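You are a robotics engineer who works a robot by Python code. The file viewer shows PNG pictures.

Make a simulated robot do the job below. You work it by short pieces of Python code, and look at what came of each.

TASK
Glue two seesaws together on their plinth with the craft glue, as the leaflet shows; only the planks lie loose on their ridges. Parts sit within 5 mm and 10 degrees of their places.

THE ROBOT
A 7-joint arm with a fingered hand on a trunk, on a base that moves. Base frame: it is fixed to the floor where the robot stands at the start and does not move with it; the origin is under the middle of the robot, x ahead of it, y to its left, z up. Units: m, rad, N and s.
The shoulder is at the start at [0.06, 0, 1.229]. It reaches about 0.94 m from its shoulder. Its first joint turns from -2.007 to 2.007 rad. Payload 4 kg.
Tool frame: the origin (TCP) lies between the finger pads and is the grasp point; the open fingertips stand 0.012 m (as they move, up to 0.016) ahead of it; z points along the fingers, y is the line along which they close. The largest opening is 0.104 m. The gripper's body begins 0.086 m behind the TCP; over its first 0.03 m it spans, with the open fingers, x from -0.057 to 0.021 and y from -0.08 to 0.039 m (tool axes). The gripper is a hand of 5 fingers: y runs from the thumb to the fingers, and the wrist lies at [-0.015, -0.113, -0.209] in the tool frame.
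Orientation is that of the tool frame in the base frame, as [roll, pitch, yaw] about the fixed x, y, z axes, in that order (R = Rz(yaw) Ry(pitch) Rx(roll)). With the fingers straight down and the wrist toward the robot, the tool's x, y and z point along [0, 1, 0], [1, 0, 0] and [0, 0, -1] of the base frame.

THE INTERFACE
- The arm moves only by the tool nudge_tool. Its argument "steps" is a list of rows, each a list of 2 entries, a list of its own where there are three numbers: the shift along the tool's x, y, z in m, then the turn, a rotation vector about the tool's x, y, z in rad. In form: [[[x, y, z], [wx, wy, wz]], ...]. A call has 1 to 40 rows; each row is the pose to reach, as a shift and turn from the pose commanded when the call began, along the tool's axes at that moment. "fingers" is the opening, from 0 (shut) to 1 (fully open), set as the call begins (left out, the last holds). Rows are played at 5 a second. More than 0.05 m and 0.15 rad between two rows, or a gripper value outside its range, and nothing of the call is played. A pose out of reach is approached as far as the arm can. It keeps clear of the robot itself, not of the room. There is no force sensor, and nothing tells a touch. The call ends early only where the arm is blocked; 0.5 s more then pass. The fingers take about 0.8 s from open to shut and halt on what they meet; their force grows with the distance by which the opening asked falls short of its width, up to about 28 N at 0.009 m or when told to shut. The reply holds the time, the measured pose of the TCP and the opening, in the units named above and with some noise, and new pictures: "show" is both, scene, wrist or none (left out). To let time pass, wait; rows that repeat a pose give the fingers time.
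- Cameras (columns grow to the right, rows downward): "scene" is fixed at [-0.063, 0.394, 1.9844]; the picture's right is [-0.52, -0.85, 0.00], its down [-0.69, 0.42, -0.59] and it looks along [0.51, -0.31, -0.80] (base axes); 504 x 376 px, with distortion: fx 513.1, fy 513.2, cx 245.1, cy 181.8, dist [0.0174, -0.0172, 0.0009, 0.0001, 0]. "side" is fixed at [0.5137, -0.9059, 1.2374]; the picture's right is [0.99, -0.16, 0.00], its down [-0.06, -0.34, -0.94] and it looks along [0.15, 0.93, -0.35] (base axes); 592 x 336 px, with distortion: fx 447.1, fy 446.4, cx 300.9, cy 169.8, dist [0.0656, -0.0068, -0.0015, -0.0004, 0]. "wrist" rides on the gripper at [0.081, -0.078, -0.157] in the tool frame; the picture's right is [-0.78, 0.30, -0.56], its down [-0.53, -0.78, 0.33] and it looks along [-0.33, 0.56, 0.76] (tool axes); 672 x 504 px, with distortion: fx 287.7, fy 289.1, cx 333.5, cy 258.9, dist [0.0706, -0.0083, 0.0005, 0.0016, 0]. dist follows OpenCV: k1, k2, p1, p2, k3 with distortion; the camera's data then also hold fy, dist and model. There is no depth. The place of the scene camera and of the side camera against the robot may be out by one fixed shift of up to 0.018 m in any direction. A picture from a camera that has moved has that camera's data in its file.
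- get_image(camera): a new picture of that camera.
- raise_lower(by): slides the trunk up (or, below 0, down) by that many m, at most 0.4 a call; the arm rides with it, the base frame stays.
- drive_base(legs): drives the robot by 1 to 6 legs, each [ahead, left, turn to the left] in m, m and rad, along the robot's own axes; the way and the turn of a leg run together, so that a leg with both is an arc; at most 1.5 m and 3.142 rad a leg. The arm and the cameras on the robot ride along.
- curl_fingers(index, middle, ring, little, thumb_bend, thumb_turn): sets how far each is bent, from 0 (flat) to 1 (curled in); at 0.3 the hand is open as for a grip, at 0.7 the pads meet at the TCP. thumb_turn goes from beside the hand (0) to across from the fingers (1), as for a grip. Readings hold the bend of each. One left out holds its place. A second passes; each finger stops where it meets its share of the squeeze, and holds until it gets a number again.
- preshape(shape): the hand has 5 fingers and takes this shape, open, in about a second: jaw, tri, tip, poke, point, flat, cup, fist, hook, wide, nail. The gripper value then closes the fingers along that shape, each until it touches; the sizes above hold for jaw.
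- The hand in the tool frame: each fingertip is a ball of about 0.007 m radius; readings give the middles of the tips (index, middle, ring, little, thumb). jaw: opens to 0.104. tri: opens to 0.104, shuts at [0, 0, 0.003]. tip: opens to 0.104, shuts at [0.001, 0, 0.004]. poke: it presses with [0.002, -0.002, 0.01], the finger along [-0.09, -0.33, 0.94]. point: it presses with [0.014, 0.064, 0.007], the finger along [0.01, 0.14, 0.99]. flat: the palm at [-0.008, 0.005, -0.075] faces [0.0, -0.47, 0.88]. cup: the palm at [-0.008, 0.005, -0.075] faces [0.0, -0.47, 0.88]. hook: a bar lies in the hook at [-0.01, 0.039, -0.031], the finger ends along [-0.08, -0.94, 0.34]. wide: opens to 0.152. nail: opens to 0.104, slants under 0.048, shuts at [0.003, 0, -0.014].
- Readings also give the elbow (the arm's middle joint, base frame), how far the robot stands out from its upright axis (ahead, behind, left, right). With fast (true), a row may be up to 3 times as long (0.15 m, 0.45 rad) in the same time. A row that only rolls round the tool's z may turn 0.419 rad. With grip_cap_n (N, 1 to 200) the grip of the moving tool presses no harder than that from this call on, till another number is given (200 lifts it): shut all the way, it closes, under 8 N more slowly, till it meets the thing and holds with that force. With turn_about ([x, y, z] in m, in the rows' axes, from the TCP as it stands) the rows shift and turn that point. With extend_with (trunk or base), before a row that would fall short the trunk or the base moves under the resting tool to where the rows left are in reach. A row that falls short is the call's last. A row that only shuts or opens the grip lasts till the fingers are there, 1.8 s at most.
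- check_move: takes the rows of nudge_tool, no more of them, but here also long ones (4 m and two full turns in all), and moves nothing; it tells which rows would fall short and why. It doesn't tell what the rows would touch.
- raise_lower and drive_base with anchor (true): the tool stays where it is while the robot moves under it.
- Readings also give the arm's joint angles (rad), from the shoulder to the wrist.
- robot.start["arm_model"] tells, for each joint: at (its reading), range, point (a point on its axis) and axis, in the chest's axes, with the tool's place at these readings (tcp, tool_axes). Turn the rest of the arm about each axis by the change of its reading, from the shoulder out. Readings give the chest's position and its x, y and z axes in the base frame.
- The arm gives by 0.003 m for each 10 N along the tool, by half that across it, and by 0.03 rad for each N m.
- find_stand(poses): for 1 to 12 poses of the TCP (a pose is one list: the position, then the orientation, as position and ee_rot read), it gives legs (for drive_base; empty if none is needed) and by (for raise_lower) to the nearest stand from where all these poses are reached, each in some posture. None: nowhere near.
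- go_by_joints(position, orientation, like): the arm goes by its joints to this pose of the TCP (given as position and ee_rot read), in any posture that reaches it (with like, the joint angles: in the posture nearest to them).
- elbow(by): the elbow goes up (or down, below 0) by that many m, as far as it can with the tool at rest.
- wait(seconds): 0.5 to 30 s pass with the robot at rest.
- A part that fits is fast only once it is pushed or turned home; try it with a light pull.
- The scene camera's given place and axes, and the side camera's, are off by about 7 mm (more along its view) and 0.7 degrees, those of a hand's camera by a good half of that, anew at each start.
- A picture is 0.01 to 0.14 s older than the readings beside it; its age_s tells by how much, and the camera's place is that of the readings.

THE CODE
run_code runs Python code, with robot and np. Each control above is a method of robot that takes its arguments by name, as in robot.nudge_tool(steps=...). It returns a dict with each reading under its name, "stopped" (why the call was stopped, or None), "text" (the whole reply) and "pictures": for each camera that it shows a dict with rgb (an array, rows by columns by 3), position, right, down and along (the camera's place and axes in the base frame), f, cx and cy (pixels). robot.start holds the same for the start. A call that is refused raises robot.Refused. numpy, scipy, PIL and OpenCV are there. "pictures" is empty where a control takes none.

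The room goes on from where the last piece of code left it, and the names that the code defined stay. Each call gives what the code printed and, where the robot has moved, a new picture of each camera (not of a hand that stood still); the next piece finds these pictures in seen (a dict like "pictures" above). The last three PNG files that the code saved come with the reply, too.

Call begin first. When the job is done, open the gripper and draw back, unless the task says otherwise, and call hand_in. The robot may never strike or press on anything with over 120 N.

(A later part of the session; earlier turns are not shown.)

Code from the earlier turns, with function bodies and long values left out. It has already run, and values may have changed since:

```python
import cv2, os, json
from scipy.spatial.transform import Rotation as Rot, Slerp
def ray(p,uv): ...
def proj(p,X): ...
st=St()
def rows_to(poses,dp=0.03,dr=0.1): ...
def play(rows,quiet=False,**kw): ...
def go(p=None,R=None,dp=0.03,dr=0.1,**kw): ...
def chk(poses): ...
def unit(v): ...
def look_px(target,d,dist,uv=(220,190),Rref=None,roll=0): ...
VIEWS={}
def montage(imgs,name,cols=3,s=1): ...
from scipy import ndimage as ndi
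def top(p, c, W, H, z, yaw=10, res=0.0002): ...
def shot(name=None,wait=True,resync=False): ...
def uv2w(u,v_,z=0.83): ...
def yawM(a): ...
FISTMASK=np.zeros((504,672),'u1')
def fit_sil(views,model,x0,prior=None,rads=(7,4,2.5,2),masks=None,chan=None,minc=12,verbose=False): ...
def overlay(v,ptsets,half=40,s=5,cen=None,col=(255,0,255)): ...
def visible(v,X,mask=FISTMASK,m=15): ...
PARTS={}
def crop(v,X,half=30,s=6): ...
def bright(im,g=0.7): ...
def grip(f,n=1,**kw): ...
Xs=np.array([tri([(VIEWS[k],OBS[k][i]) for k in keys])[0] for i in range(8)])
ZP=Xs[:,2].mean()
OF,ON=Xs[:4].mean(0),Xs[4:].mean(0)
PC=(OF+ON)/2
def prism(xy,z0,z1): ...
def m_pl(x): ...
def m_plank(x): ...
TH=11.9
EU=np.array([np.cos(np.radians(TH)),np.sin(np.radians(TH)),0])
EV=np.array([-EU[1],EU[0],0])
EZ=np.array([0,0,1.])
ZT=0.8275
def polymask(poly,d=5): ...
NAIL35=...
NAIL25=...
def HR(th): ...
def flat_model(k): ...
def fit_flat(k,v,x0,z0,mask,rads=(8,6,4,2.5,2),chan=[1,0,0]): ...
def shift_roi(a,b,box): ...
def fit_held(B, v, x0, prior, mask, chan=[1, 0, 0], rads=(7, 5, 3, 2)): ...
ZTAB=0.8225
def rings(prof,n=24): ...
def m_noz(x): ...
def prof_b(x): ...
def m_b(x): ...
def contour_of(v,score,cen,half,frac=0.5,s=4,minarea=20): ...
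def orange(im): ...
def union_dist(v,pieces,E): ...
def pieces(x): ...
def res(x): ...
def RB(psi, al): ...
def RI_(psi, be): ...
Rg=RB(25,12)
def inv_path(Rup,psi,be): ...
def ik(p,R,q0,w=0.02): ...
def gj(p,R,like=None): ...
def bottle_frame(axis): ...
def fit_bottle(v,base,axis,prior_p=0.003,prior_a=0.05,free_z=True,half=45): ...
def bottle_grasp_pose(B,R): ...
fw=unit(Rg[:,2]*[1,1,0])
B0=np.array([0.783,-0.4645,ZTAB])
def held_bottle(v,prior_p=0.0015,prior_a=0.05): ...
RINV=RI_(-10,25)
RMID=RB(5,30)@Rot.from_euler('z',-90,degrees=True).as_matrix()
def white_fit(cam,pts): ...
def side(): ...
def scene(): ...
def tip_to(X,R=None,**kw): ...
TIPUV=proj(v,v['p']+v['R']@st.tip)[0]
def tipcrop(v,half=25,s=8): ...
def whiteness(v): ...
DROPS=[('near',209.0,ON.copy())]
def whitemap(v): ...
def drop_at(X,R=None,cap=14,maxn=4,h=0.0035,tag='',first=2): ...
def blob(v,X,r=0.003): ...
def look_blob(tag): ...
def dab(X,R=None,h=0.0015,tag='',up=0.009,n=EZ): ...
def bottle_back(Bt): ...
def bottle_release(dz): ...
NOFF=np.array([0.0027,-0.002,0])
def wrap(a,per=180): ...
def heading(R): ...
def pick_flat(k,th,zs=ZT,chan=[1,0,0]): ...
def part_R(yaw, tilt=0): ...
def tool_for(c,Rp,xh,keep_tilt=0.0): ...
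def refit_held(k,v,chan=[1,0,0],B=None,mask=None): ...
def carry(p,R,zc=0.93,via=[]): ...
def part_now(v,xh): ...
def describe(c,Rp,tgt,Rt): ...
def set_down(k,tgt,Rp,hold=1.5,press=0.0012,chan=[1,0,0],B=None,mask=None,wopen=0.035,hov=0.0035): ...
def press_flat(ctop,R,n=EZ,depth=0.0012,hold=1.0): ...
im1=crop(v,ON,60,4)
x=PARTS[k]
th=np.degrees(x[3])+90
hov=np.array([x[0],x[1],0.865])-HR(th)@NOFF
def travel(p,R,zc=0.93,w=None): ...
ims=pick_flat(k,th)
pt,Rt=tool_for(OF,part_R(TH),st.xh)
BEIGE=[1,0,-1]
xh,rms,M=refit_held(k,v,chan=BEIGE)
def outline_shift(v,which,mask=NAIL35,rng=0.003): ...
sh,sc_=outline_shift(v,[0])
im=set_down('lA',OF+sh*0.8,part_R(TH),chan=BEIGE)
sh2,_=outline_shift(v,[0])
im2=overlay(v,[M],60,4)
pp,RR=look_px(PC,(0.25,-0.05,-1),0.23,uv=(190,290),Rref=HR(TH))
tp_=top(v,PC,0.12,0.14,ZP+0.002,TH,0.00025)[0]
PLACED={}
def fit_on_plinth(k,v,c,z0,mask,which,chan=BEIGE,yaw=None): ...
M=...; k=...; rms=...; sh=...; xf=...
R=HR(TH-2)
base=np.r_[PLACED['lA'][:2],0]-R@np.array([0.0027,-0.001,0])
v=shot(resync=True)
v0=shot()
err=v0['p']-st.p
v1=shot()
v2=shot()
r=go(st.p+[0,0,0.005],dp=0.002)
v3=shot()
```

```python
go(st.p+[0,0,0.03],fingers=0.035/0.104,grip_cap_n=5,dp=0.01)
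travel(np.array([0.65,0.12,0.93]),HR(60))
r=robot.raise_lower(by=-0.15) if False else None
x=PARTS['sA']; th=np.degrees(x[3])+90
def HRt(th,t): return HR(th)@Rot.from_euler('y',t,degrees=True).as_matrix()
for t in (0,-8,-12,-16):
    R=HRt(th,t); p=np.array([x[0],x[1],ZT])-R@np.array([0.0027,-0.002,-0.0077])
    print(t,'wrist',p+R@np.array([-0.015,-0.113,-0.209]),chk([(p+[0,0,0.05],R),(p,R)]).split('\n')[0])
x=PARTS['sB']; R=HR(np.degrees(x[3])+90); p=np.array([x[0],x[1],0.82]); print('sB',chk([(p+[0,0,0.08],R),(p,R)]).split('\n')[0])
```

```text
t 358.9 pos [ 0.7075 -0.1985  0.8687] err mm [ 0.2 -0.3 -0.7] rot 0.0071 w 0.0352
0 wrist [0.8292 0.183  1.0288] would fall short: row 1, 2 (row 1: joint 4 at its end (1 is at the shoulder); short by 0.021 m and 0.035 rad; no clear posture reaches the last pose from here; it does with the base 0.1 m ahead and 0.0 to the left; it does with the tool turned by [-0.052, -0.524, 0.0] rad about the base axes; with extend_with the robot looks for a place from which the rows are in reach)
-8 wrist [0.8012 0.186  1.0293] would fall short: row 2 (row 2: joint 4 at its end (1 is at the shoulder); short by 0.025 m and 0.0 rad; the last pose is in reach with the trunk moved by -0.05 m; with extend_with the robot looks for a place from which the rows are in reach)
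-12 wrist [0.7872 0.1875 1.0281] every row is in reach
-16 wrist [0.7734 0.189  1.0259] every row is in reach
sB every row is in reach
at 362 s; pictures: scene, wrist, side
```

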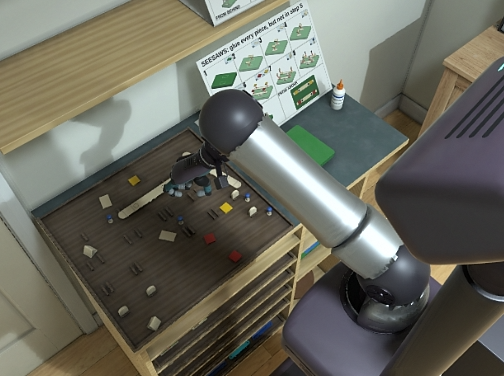

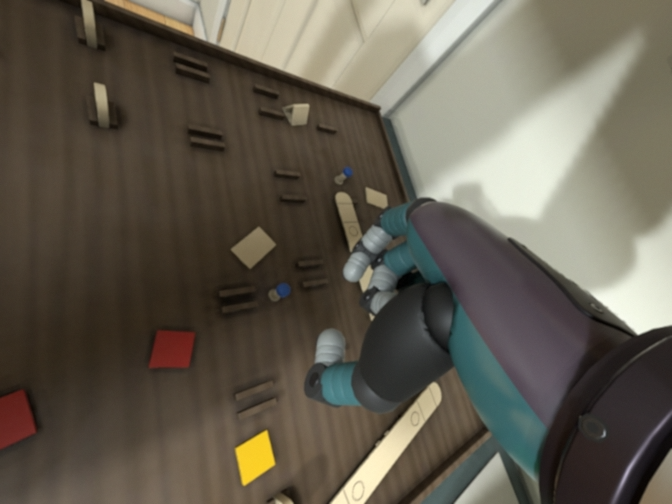

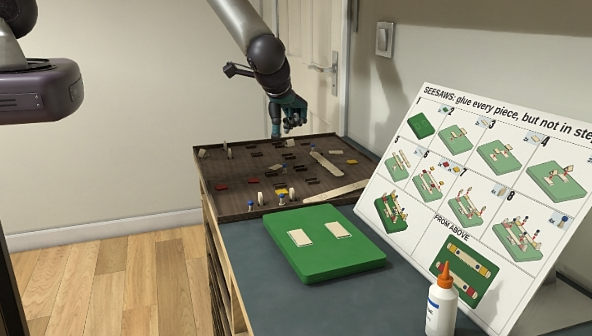

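```python
r=robot.raise_lower(by=-0.12,anchor=True); st.last=r; print(r['stopped'],r['position'],r['chest position'],r['joint angles'])
v=shot('t6',resync=True)
k='sA'; x=PARTS[k]; th=np.degrees(x[3])+90
for t in (0,-4,-7,-10):
    R=HRt(th,t); p=np.array([x[0],x[1],ZT])-R@np.array([0.0027,-0.002,-0.0077])
    print(t,chk([(p+[0,0,0.09],R),(p,R)]).split('\n')[0][:120])
R=HRt(th,-7); p=np.array([x[0],x[1],ZT])-R@np.array([0.0027,-0.002,-0.0077])
r=travel(p+[0,0,0.045],R); print(r['joint angles'],r['elbow'])
v=shot('t7',resync=True)
xf,rms,M=fit_flat(k,v,x[[0,1,3]],ZT,NAIL35); print(xf,rms,x)
montage([bright(overlay(v,[M],110,4))],'a.png',1)
```

```text
None [0.6481, 0.1208, 0.9314] [0.092, -0.0245, 1.1097] [-0.414, 0.77, -0.712, 1.723, -1.71, -0.972, 1.199]
0 would fall short: row 1, 2 (row 1: joint 4 at its end (1 is at the shoulder); short by 0.007 m and 0.017 rad; no clear p
-4 every row is in reach
-7 every row is in reach
-10 every row is in reach
[-0.251, 1.443, -0.646, 0.44, -1.822, -1.136, 1.571] [0.4644, 0.1293, 1.156]
[ 0.824   0.2962 -0.1088] [(98, 0.25)] [ 0.8234  0.2952  0.8299 -0.1066]
at 368 s; pictures: scene, wrist, side, a.png
```

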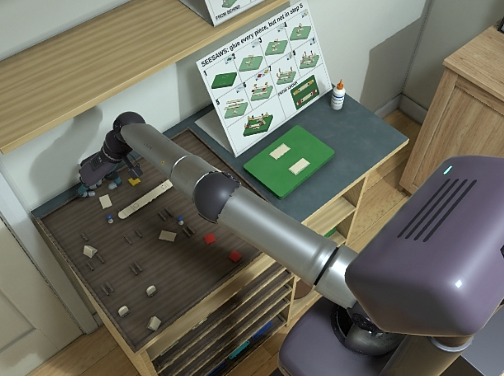

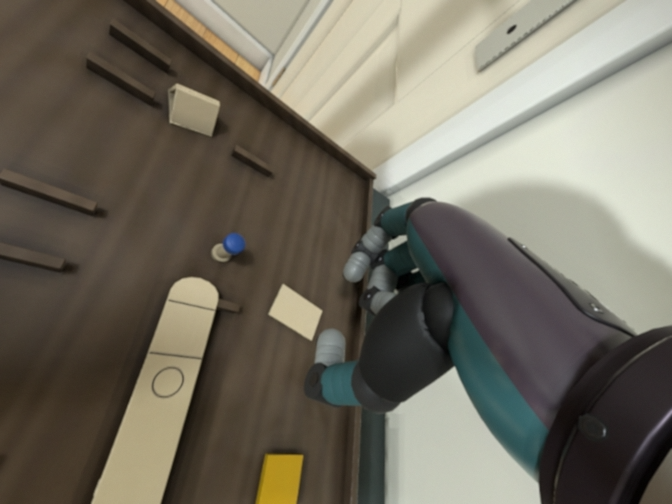

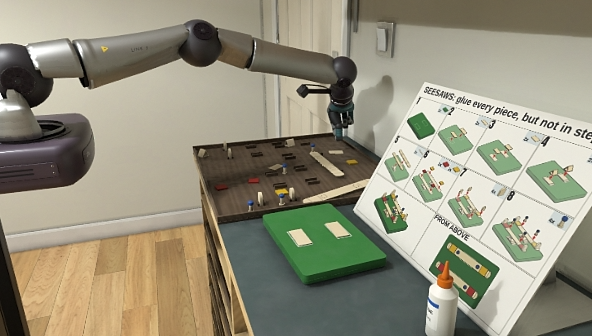

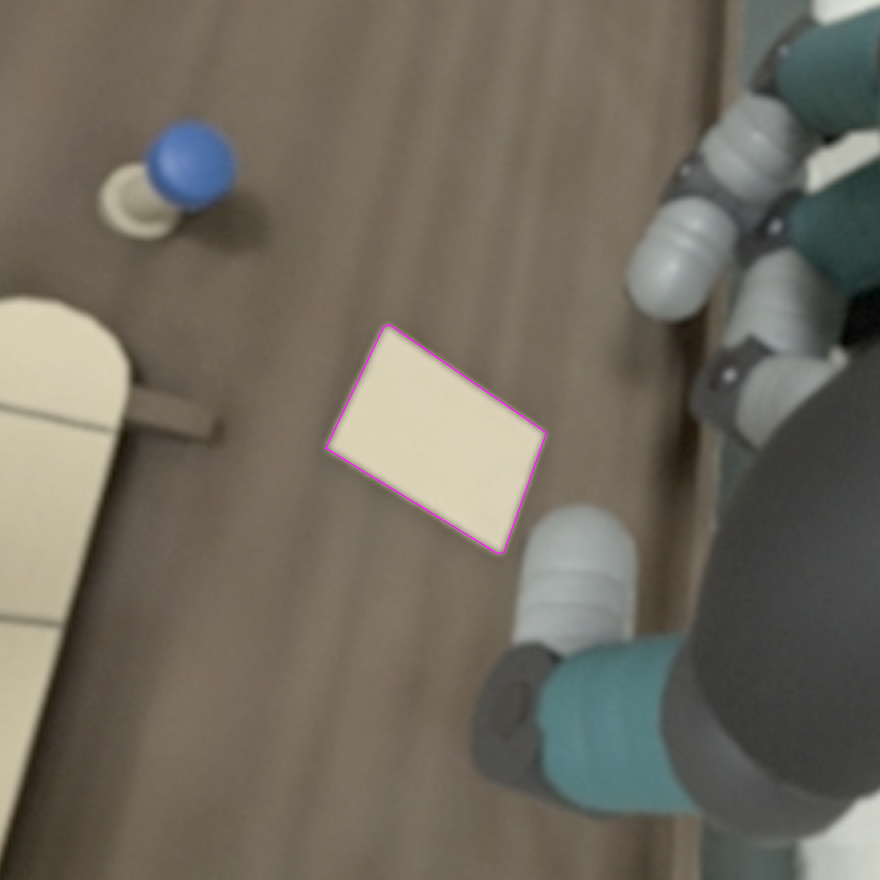

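```python
th=np.degrees(xf[2])+90; R=HRt(th,-5); p=np.array([xf[0],xf[1],ZT])-R@np.array([0.0027,-0.002,-0.0077])
go(p+[0,0,0.006],R,dp=0.01); v0=shot(); err=v0['p']-st.p
go(p-[0,0,0.0005]-0.7*err,R,dp=0.003); v1=shot()
r=grip(0,n=3,grip_cap_n=1); r=grip(0,n=3); v2=shot(); print(r['gripper_width'])
r=go(st.p+[0,0,0.005],dp=0.002); v3=shot(); print(r['gripper_width'])
r=grip(0,n=2,grip_cap_n=5); r=go(st.p+[0,0,0.03],dp=0.008); v4=shot(resync=True)
xh,rms,M=fit_held(flat_model(k)[2],v4,[0.0027,-0.003,-0.007,0,0.08,0],[.005,.005,.002,.15,.15,.2],NAIL25); print(r['gripper_width'],xh[:3]*1000,np.degrees(xh[3:]),rms); st.xh=xh
montage([crop(a,a['p'],50,4) for a in (v1,v2,v3)]+[overlay(v4,[M],50,4)],'a.png',4,1.1)
```

```text
t 369.6 pos [0.8309 0.2998 0.8255] err mm [ 3.3  2.  -0.6] rot 0.0054 w 0.0352
t 371.9 pos [0.8271 0.2986 0.8189] err mm [ 1.3  2.2 -0.6] rot 0.0042 w 0.0353
0.0212
t 376.4 pos [0.8252 0.2997 0.8251] err mm [-0.6  3.3  0.6] rot 0.0054 w 0.0215
0.0215
t 379.5 pos [0.8266 0.2987 0.8542] err mm [ 0.8  2.3 -0.3] rot 0.0054 w 0.0189
0.0189 [ 2.4505 -0.9224 -6.5782] [0.2607 4.2747 0.5256] [(79, 0.09)]
at 380 s; pictures: scene, wrist, side, a.png
```

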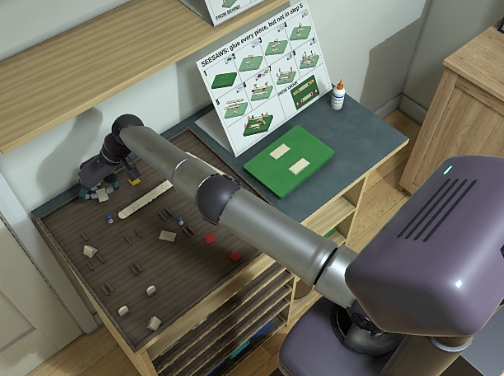

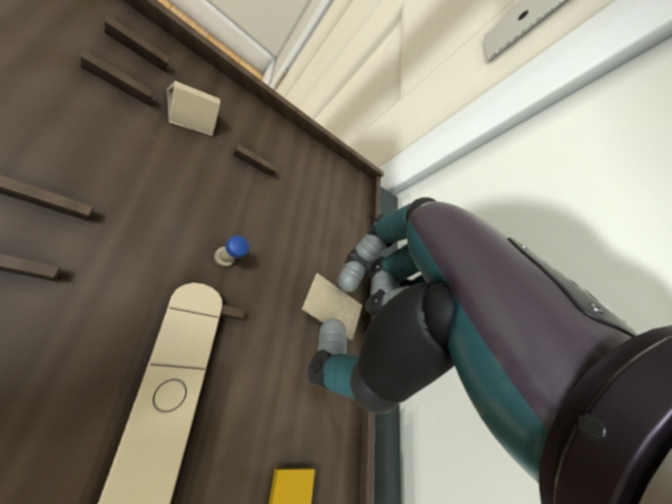

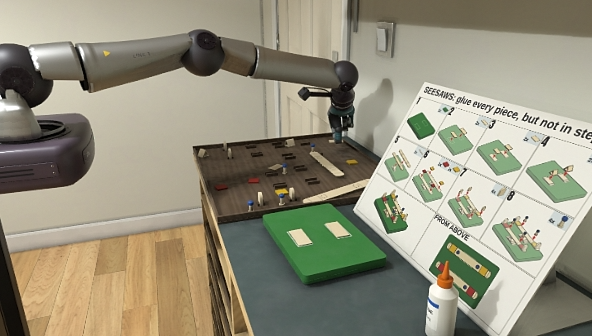

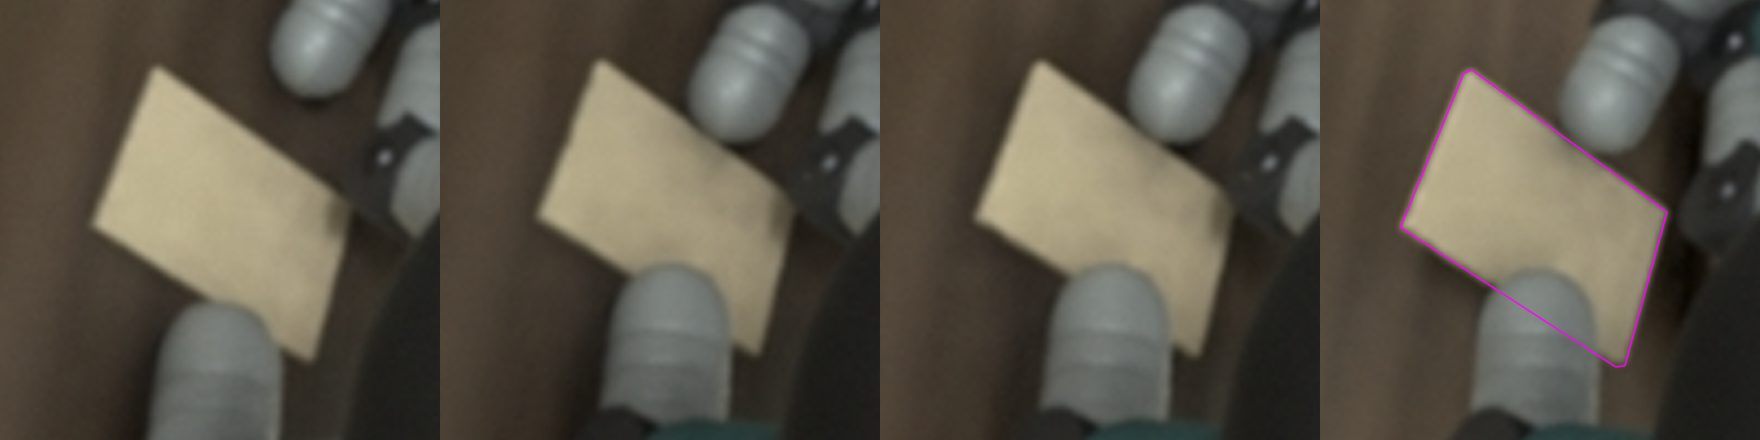

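```python
def put_tray(k,c,thp,B=None,mask=None,zs=ZT,wopen=0.035,chan=[1,0,0]):
    pt,Rt=tool_for(np.r_[c[:2],zs],part_R(thp),st.xh,keep_tilt=1.0)
    c_=chk([(np.r_[st.p[:2],0.92],st.R),(np.r_[pt[:2],0.92],Rt),(pt,Rt)]); assert c_.startswith('every'),c_
    carry(pt+[0,0,0.012],Rt); v=shot(resync=True)
    xh,rms,M=refit_held(k,v,chan,B,mask); print(xh[:3]*1000,np.degrees(xh[3:]),rms); st.xh=xh
    pt,Rt=tool_for(np.r_[c[:2],zs],part_R(thp),st.xh,keep_tilt=1.0)
    go(pt+[0,0,0.003],Rt,dp=0.005,quiet=True); v=shot(wait=False); err=v['p']-st.p
    go(pt-[0,0,0.0005]-0.7*err,Rt,dp=0.003,quiet=True); grip(wopen/0.104)
    go(st.p+[0,0,0.04],dp=0.008,quiet=True); return shot()
v=put_tray('sA',np.array([0.512,0.205]),60)
xf,rms,M=fit_flat('sA',v,[0.512,0.205,np.radians(150)],ZT,NAIL35); print(xf,np.degrees(xf[2]),rms,st.last['joint angles']); PARTS['sA']=np.array([xf[0],xf[1],ZT+.002,xf[2]-np.pi])
VIEWS['t8']=v
montage([bright(overlay(v,[M],110,3))],'a.png',1)
```

```text
[ 2.1869 -0.8699 -6.8931] [0.3509 3.5105 0.4962] [(72, 0.16)]
[0.512  0.2057 2.648 ] 151.7197567564855 [(90, 0.24)] [-0.698, 0.712, -0.579, 2.145, -1.164, -0.695, 0.73]
at 391 s; pictures: scene, wrist, side, a.png
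```

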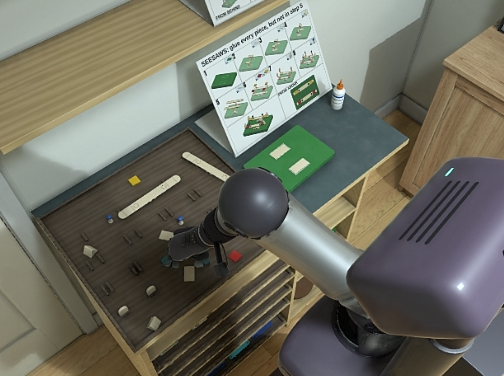

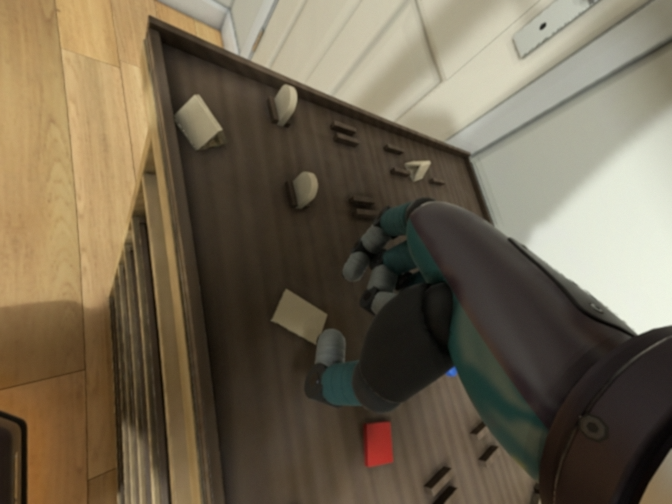

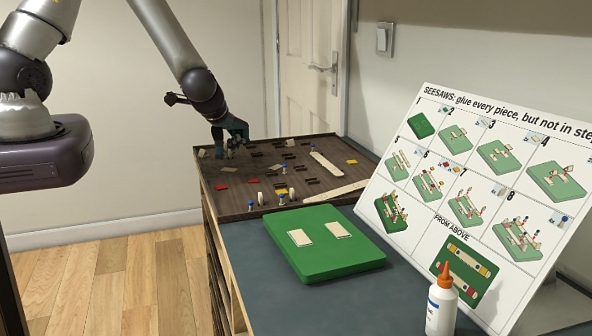

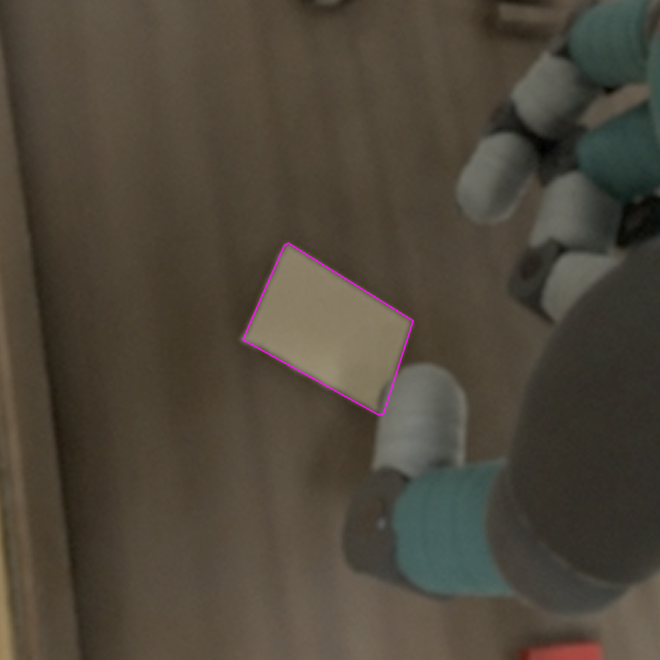

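```python
for kk in ['t6','t7','t8','lB0']: VIEWS[kk]['mask']=NAIL35
def vmask(v): return v.get('mask',FISTMASK)
ALLV={kk:VIEWS[kk] for kk in ['t0','t1','t2','t3','t4','t5','t6','t7','t8','lB0','c3']}
def seeing(c,dmax=0.36): return [kk for kk,v in ALLV.items() if visible(v,c,vmask(v),25) and np.linalg.norm(c-v['position'])<dmax and vmask(v)[tuple(np.clip(proj(v,c+[0,0,0.015])[0][::-1].astype(int),0,[503,671]))]==0]
def ridge_pts(Wb,H,Wt,L,e=0.002): 
    # part x = along the plank (across the prism), y = prism axis
    xz=[(-Wb/2,0),(Wb/2,0),(Wt/2,H),(-Wt/2,H)]
    return np.array([[a,y,b] for a,b in xz for y in(-L/2,L/2)])
ims=[]
for k,c,yw in [('gA',uv2w(0.759,0.263,0.835),115),('gB',uv2w(0.495,0.253,0.835),35)]:
    ks=seeing(c); vs=[ALLV[i] for i in ks]
    m=lambda x: ridge_pts(*x[3:7])@yawM(x[2]).T+[x[0],x[1],ZT]
    x,rms=fit_sil(vs,m,[c[0],c[1],np.radians(yw),0.025,0.02,0.003,0.025],prior=[.01,.01,.4,.005,.005,.002,.003],masks=[vmask(v) for v in vs],rads=(9,7,5,3,2))
    print(k,ks,x[:2],np.degrees(x[2]),x[3:]*1000,rms); PARTS[k]=x
    ims+=[bright(overlay(v,[m(x)],40,4)) for v in vs[:5]]+[np.zeros((320,320,3),'u1')]*(5-len(vs[:5]))
def back_pts(W,Tk,H,n=9):
    a=np.linspace(0,np.pi,n); yz=[(-W/2,0),(W/2,0)]+[(W/2*np.cos(t),H-W/2+W/2*np.sin(t)) for t in a]
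    return np.array([[x,y,z] for y,z in yz for x in(-Tk/2,Tk/2)])
for k,c in [('kA',uv2w(0.564,0.29,0.84)),('kB',uv2w(0.564,0.209,0.84)),('kC',uv2w(0.567,-0.123,0.84)),('kD',uv2w(0.637,-0.123,0.84))]:
    ks=seeing(c); vs=[ALLV[i] for i in ks]
    m=lambda x: back_pts(*x[3:6])@yawM(x[2]).T+[x[0],x[1],ZT]
    x,rms=fit_sil(vs,m,[c[0],c[1],np.radians(10),0.025,0.006,0.028],prior=[.01,.01,.2,.002,.002,.005],masks=[vmask(v) for v in vs],rads=(9,7,5,3,2),minc=25)
    print(k,ks,x[:2],np.degrees(x[2]),x[3:]*1000,rms); PARTS[k]=x
    ims+=[bright(overlay(v,[m(x)],40,4)) for v in vs[:5]]+[np.zeros((320,320,3),'u1')]*(5-len(vs[:5]))
montage(ims,'a.png',5,0.9)
```

```text
gA ['t3', 't4', 't7'] [0.7006 0.3889] 117.59977463114073 [24.8737 20.2188  2.7691 25.1305] [(81, 0.24), (61, 0.45), (102, 0.3)]
gB ['t4', 't8', 'lB0'] [0.4422 0.3361] 35.959712040081975 [25.4306 19.16    3.3177 25.0128] [(112, 0.23), (95, 0.23), (71, 0.23)]
kA ['t4', 't8', 'lB0'] [0.5046 0.3829] 8.731639533398935 [22.7624  5.166  27.362 ] [(65, 0.32), (59, 0.63), (47, 0.19)]
kB ['t4', 't6', 't8', 'lB0'] [0.5162 0.306 ] 9.336606356130075 [22.3985  5.7638 27.1225] [(56, 0.44), (55, 0.15), (48, 0.3), (47, 0.26)]
kC ['t0', 't5'] [ 0.5782 -0.0227] 6.497118064711458 [19.8422  6.1852 26.6697] [(42, 0.23), (35, 0.4)]
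kD ['t0', 't1', 't2'] [ 0.6483 -0.0095] 6.90377208515154 [21.4005  5.2229 28.9094] [(44, 0.57), (52, 0.3), (36, 1.33)]
at 391 s; pictures: a.png
```

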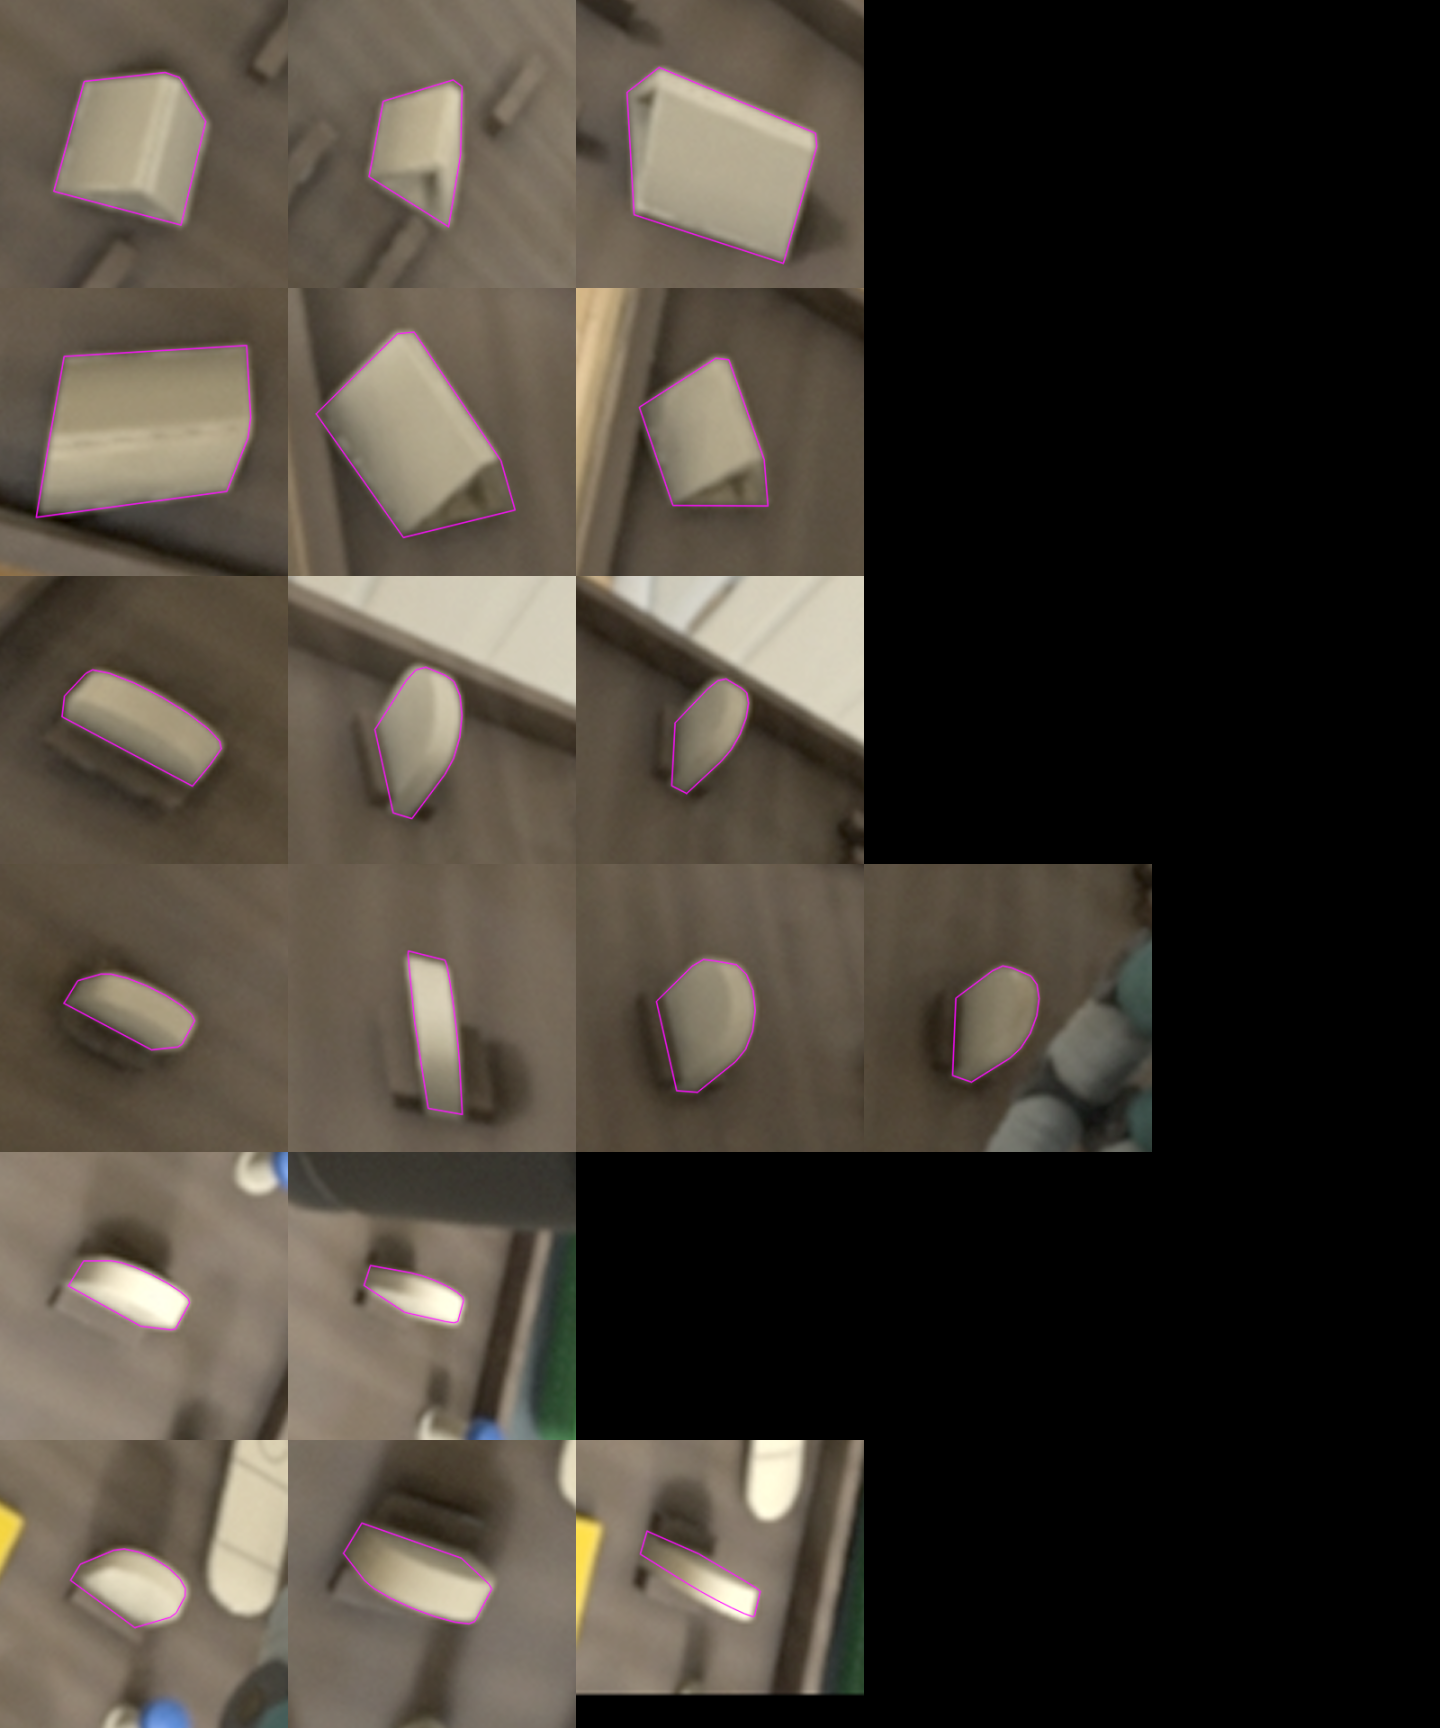

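```python
k='sB'; x=PARTS[k]; th=np.degrees(x[3])+90
hov=np.array([x[0],x[1],0.875])-HR(th)@NOFF
c=chk([(np.r_[st.p[:2],0.92],st.R),(np.r_[hov[:2],0.92],HR(th)),(hov-[0,0,0.056],HR(th))]); print(c.split('\n')[0])
if c.startswith('every'):
    r=travel(hov,HR(th),zc=0.91); print(r['joint angles'],r['elbow']); v=shot('t9',resync=True); v['mask']=NAIL35
    R=HR(th); base=np.r_[x[:2],ZT]-R@NOFF
    foot=[base+np.array([[a,b,0] for a in(-0.006,0.010) for b in yy])@R.T for yy in((-0.055,-0.017),(0.017,0.05))]
    montage([bright(overlay(v,foot,130,4))],'a.png',1)
```

```text
every row is in reach
[-0.346, 1.117, -0.524, 1.117, -2.157, -1.538, 0.648] [0.4224, 0.1397, 1.2679]
at 395 s; pictures: scene, wrist, side, a.png
```

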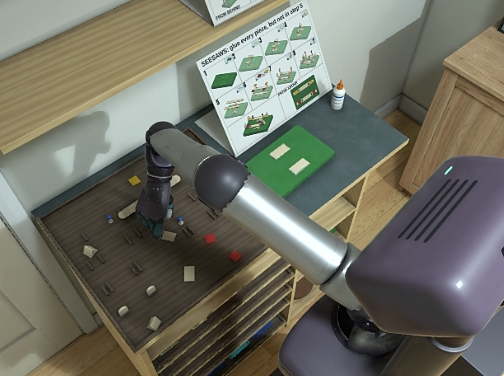

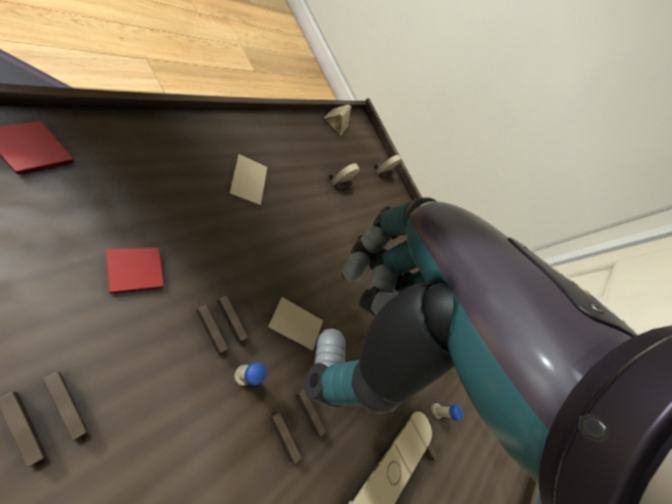

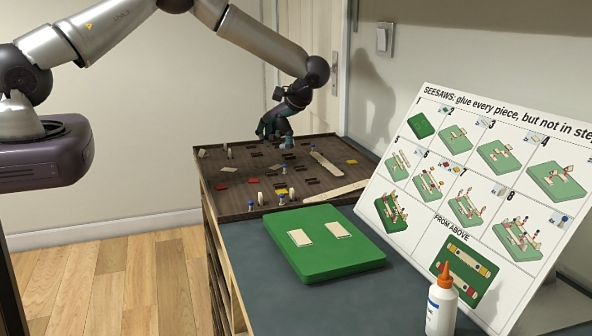

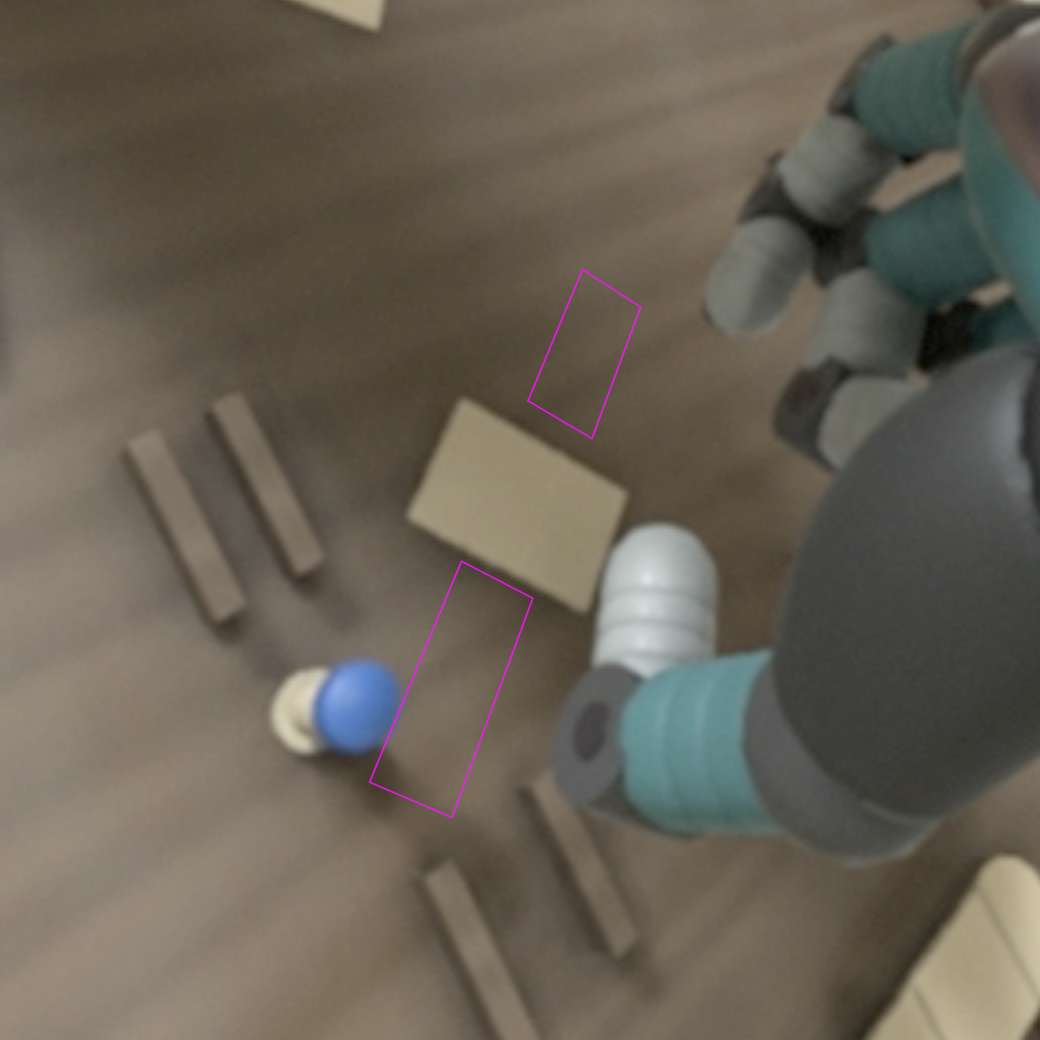

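```python
NOFF=np.array([0.0045,-0.002,0])
ims=pick_flat('sB',th)
NOFF=np.array([0.0027,-0.002,0])
assert abs(st.last['gripper_width']-0.019)<0.004
v=put_tray('sB',np.array([0.585,0.240]),62)
xf,rms,M=fit_flat('sB',v,[0.585,0.240,np.radians(152)],ZT,NAIL35); print(xf,np.degrees(xf[2]),rms,st.last['joint angles']); PARTS['sB']=np.array([xf[0],xf[1],ZT+.002,xf[2]-np.pi])
VIEWS['t10']=v; v['mask']=NAIL35
montage(ims+[bright(overlay(v,[M],120,2))],'a.png',3)
```

```text
seen [0.6367 0.2017] [ 0.1 -0.5] 44.0 [(85, 0.21)]
held t 400.0 w 0.0178 [ 7.4 -1.3 -7.3] [1.7 0.1 1. ] [(83, 0.11)]
[ 7.0863 -1.4113 -7.354 ] [ 0.8777 -0.4304 -0.3952] [(87, 0.13)]
[0.5862 0.2385 2.6519] 151.94176322976404 [(95, 0.28)] [-0.578, 0.838, -0.531, 1.826, -1.433, -0.74, 1.063]
at 410 s; pictures: scene, wrist, side, a.png
```

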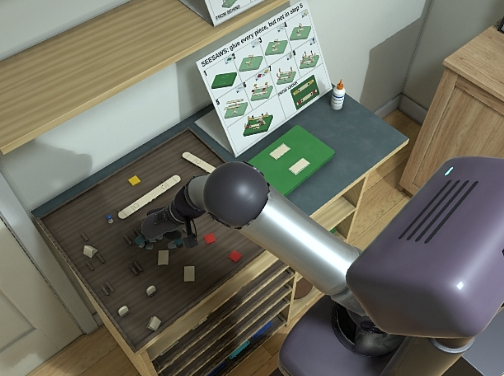

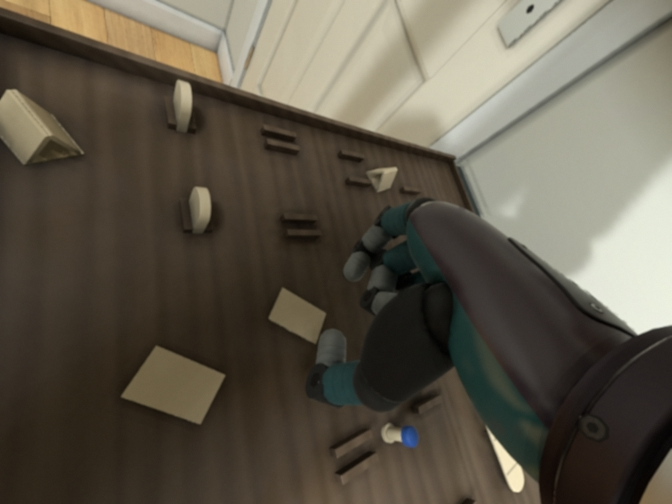

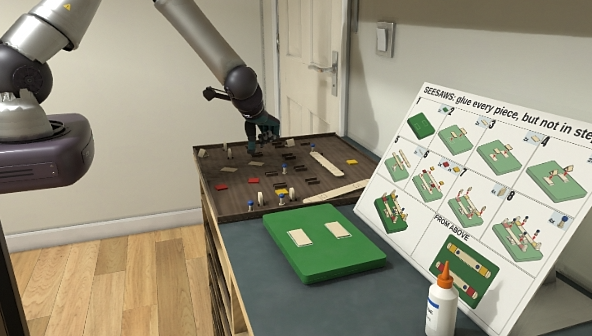

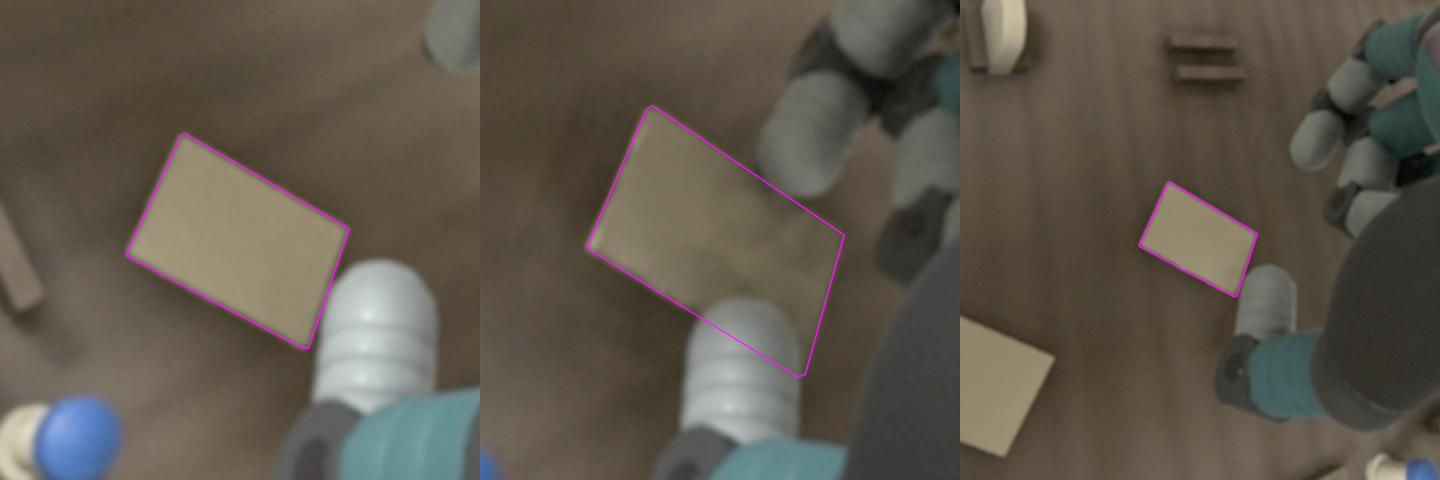

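```python
RPRE=RB(10,60)@Rot.from_euler('z',-70,degrees=True).as_matrix()
def get_bottle():
    global B0
    pg=bottle_grasp_pose(B0,Rg)
    a=st.p.copy(); a[2]=max(a[2],0.96)
    pre=[(a,st.R),(np.array([0.60,-0.25,1.03]),RPRE),(pg-0.13*fw+[0,0,0.11],Rg)]
    rest=[(pg-0.05*fw+[0,0,0.004],Rg),(pg,Rg),(pg+[-0.02,0,0.08],Rg),(np.array([0.67,-0.36,1.02]),RB(15,20)),(np.array([0.645,-0.26,1.02]),RMID),(ON+[0,0,0.08]-RINV@st.tip,RINV),(ON-RINV@st.tip,RINV),(OF-RINV@st.tip,RINV)]
    c=chk(pre+rest); print(c.split('\n')[0]); assert c.startswith('every')
    r=play(rows_to(pre,0.045,0.14)); assert st.ok
    st.last=robot.preshape(shape='tri'); v=shot(wait=False,resync=True)
    play(rows_to([(pg-0.09*fw+[0,0,0.04],Rg),rest[0]],0.025),fingers=0.07/0.104,quiet=True); v=shot(resync=True)
    b,ax,e,pcs=fit_bottle(v,B0,EZ,prior_p=[.003,.003,.0003],prior_a=0.003); b=b+0.003*fw; print('bottle',b,b-B0,e)
    assert np.linalg.norm(b-B0)<0.008 and e<0.6
    Bn=np.r_[b[:2],ZTAB]; pg=bottle_grasp_pose(Bn,Rg)
    go(pg,Rg,dp=0.012,quiet=True); r=grip(0,grip_cap_n=5); v1=shot(wait=False); st.zgrasp=v1['p'][2]; w=r['gripper_width']
    r=go(pg+[0,0,0.03],dp=0.01,quiet=True); v=shot()
    st.tip=np.array([0.110-(st.zgrasp-ZTAB+0.0025),0,0])[0]*np.array([0.978,0,-0.208])+[0,-0.002,0.001]; st.bax=unit([0.976,0,-0.217])
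    hb=held_bottle(v); print('w',w,'prior tip',st.tip,'fit',hb[:3]); assert 0.026<w<0.036 and hb[2]<0.6
    st.tip,st.bax=hb[0],hb[1]; st.tip_uv=proj(v,v['p']+v['R']@st.tip)[0]
    return overlay(v,hb[3],100,3)
def invert_to(X,R=None):
    R=RINV if R is None else R
    path=[(st.p+[-0.02,0,0.05],Rg),(np.array([0.67,-0.36,1.02]),RB(15,20)),(np.array([0.645,-0.26,1.02]),RMID),(np.array(X)+[0,0,0.07]-R@st.tip,R)]
    r=play(rows_to(path,0.035,0.12)); assert st.ok
    v=shot(resync=True); print(r['joint angles'],r['elbow'])
    r=tip_to(np.array(X)+[0,0,0.016],R,dp=0.015,quiet=True); v=shot(resync=True)
    return v
def tip_px(v):
    # farthest orange point along the nozzle's image axis
    ax=v['R']@st.bax; tw=v['p']+v['R']@st.tip; uv=proj(v,[tw-0.02*ax,tw]); d=unit(uv[1]-uv[0])
    c=np.round(uv[1]).astype(int); h=16; s=4
    sub=cv2.resize(v['rgb'][c[1]-h:c[1]+h,c[0]-h:c[0]+h].astype('f4'),None,fx=s,fy=s,interpolation=cv2.INTER_CUBIC)
    m=(sub[...,0]>1.32*sub[...,1])&(sub[...,0]>70)&(sub[...,1]>1.15*sub[...,2])
    ys,xs=np.nonzero(m); q=np.c_[xs+.5,ys+.5]/s-.5+c-h; q=q[np.abs((q-uv[1])@[-d[1],d[0]])<7]
    t=q@d; e=q[t>np.percentile(t,99.5)-2.5]
    return e.mean(0)+d*0.6,uv[1]
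im=get_bottle()
v=invert_to(ON+[0,0,0.002]); print(tip_px(v))
a=side(); tw=v['p']+v['R']@st.tip
montage([im,overlay(v,[tw[None]],60,5),overlay(a,[tw[None]],30,10)],'a.png',3)
```

```text
every row is in reach
t 416.2 pos [ 0.6653 -0.5198  0.9765] err mm [ 0.8  0.5 -3.2] rot 0.0066 w 0.0362
bottle [ 0.7823 -0.4627  0.8218] [-0.0007  0.0018 -0.0007] 0.32935229690238543
w 0.0284 prior tip [ 0.0591 -0.002  -0.0116] fit (array([ 0.0604, -0.0015, -0.0131]), array([ 0.9726, -0.0015, -0.2327]), 0.19729760747506475)
t 433.1 pos [ 0.6685 -0.2171  0.9617] err mm [-1.4  1.5 -2. ] rot 0.0039 w 0.0288
[0.206, 1.056, -0.925, 1.831, -1.019, -1.686, -0.531] [0.456, -0.025, 1.2885]
(array([256.8906, 251.7253]), array([256.2677, 254.6043]))
at 435 s; pictures: scene, wrist, side, a.png
```

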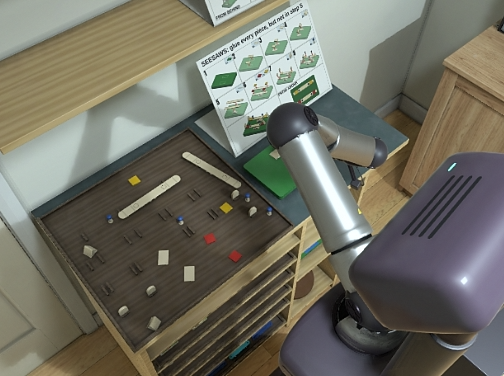

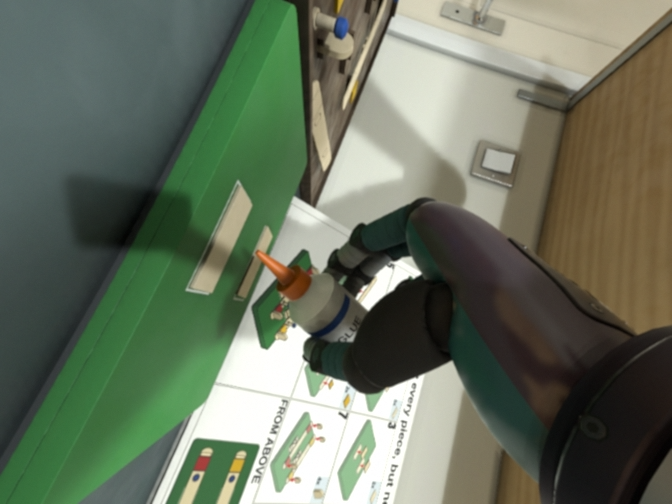

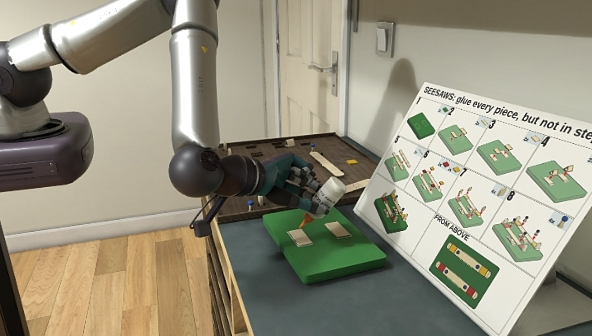

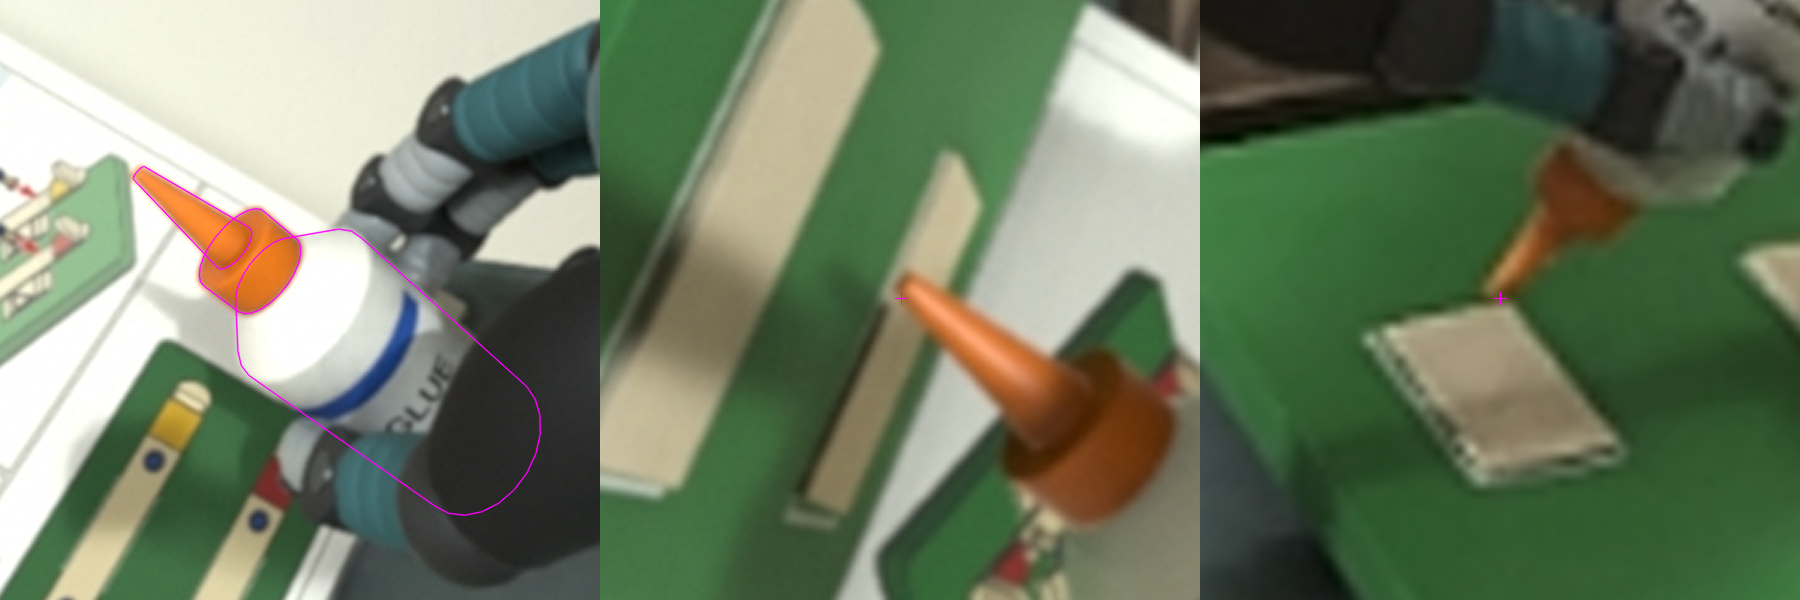

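```python
def update_tip(v):
    global TIPUV
    uv,uv0=tip_px(v); tw=v['p']+v['R']@st.tip
    if np.linalg.norm(uv-uv0)>7: print('tip px far',uv,uv0); return
    d=ray(v,uv)[0]; X=v['position']+d*((tw-v['position'])@d)
    st.tip=v['R'].T@(X-v['p']); TIPUV=uv
def dab(X,R=None,h=0.001,tag='',up=0.009):
    R=st.R if R is None else R; X=np.array(X)
    cur=st.p+st.R@st.tip
    hz=max(cur[2]-0.001,X[2])+up if cur[2]-X[2]<up else cur[2]
    if np.linalg.norm((cur-X)[:2])<0.003: hz=X[2]+up
    rows=rows_to([(st.p+[0,0,max(hz-cur[2],0)],st.R),(np.r_[X[:2],hz]-R@st.tip,R),(np.r_[X[:2],X[2]+up]-R@st.tip,R)],0.02)
    play(rows,quiet=True); v=shot(wait=False); update_tip(v)
    err=v['p']+v['R']@st.tip-(st.p+st.R@st.tip)
    go(X+[0,0,h]-R@st.tip-err*0.7,R,dp=0.005,quiet=True); v=shot(wait=False)
    tw=v['p']+v['R']@st.tip
    if tw[2]-X[2]>h+0.0008:
        go(st.p-[0,0,tw[2]-X[2]-h],quiet=True); v=shot(wait=False); tw=v['p']+v['R']@st.tip
    print('dab',tag,v['clock'],'off mm',np.round((tw-X)*1000,1)); DROPS.append((tag,v['clock'],tw)); return v
update_tip(v); print(st.tip)
ims=[]
for tag,X in [('n+',ON+0.009*EV),('n-',ON-0.009*EV),('f-',OF-0.009*EV),('f+',OF+0.009*EV)]:
    v=dab(X+0.001*EU+[0,0,0.002],tag=tag); ims.append(tipcrop(v))
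go(st.p+[0,0,0.05],dp=0.02,quiet=True); v=shot(wait=False)
ims.append(top(v,PC,0.10,0.12,ZP+0.002,TH,0.0003)[0])
montage(ims,'a.png',5)
```

```text
[ 0.0609 -0.0002 -0.0137]
dab n+ 437.5 off mm [ 0.8 -1.1  0.7]
dab n- 439.1 off mm [-0.4  1.1  1.7]
dab f- 441.5 off mm [-0.8  0.4  0.8]
dab f+ 443.9 off mm [-1.3 -1.9 -0.7]
at 445 s; pictures: scene, wrist, side, a.png
```

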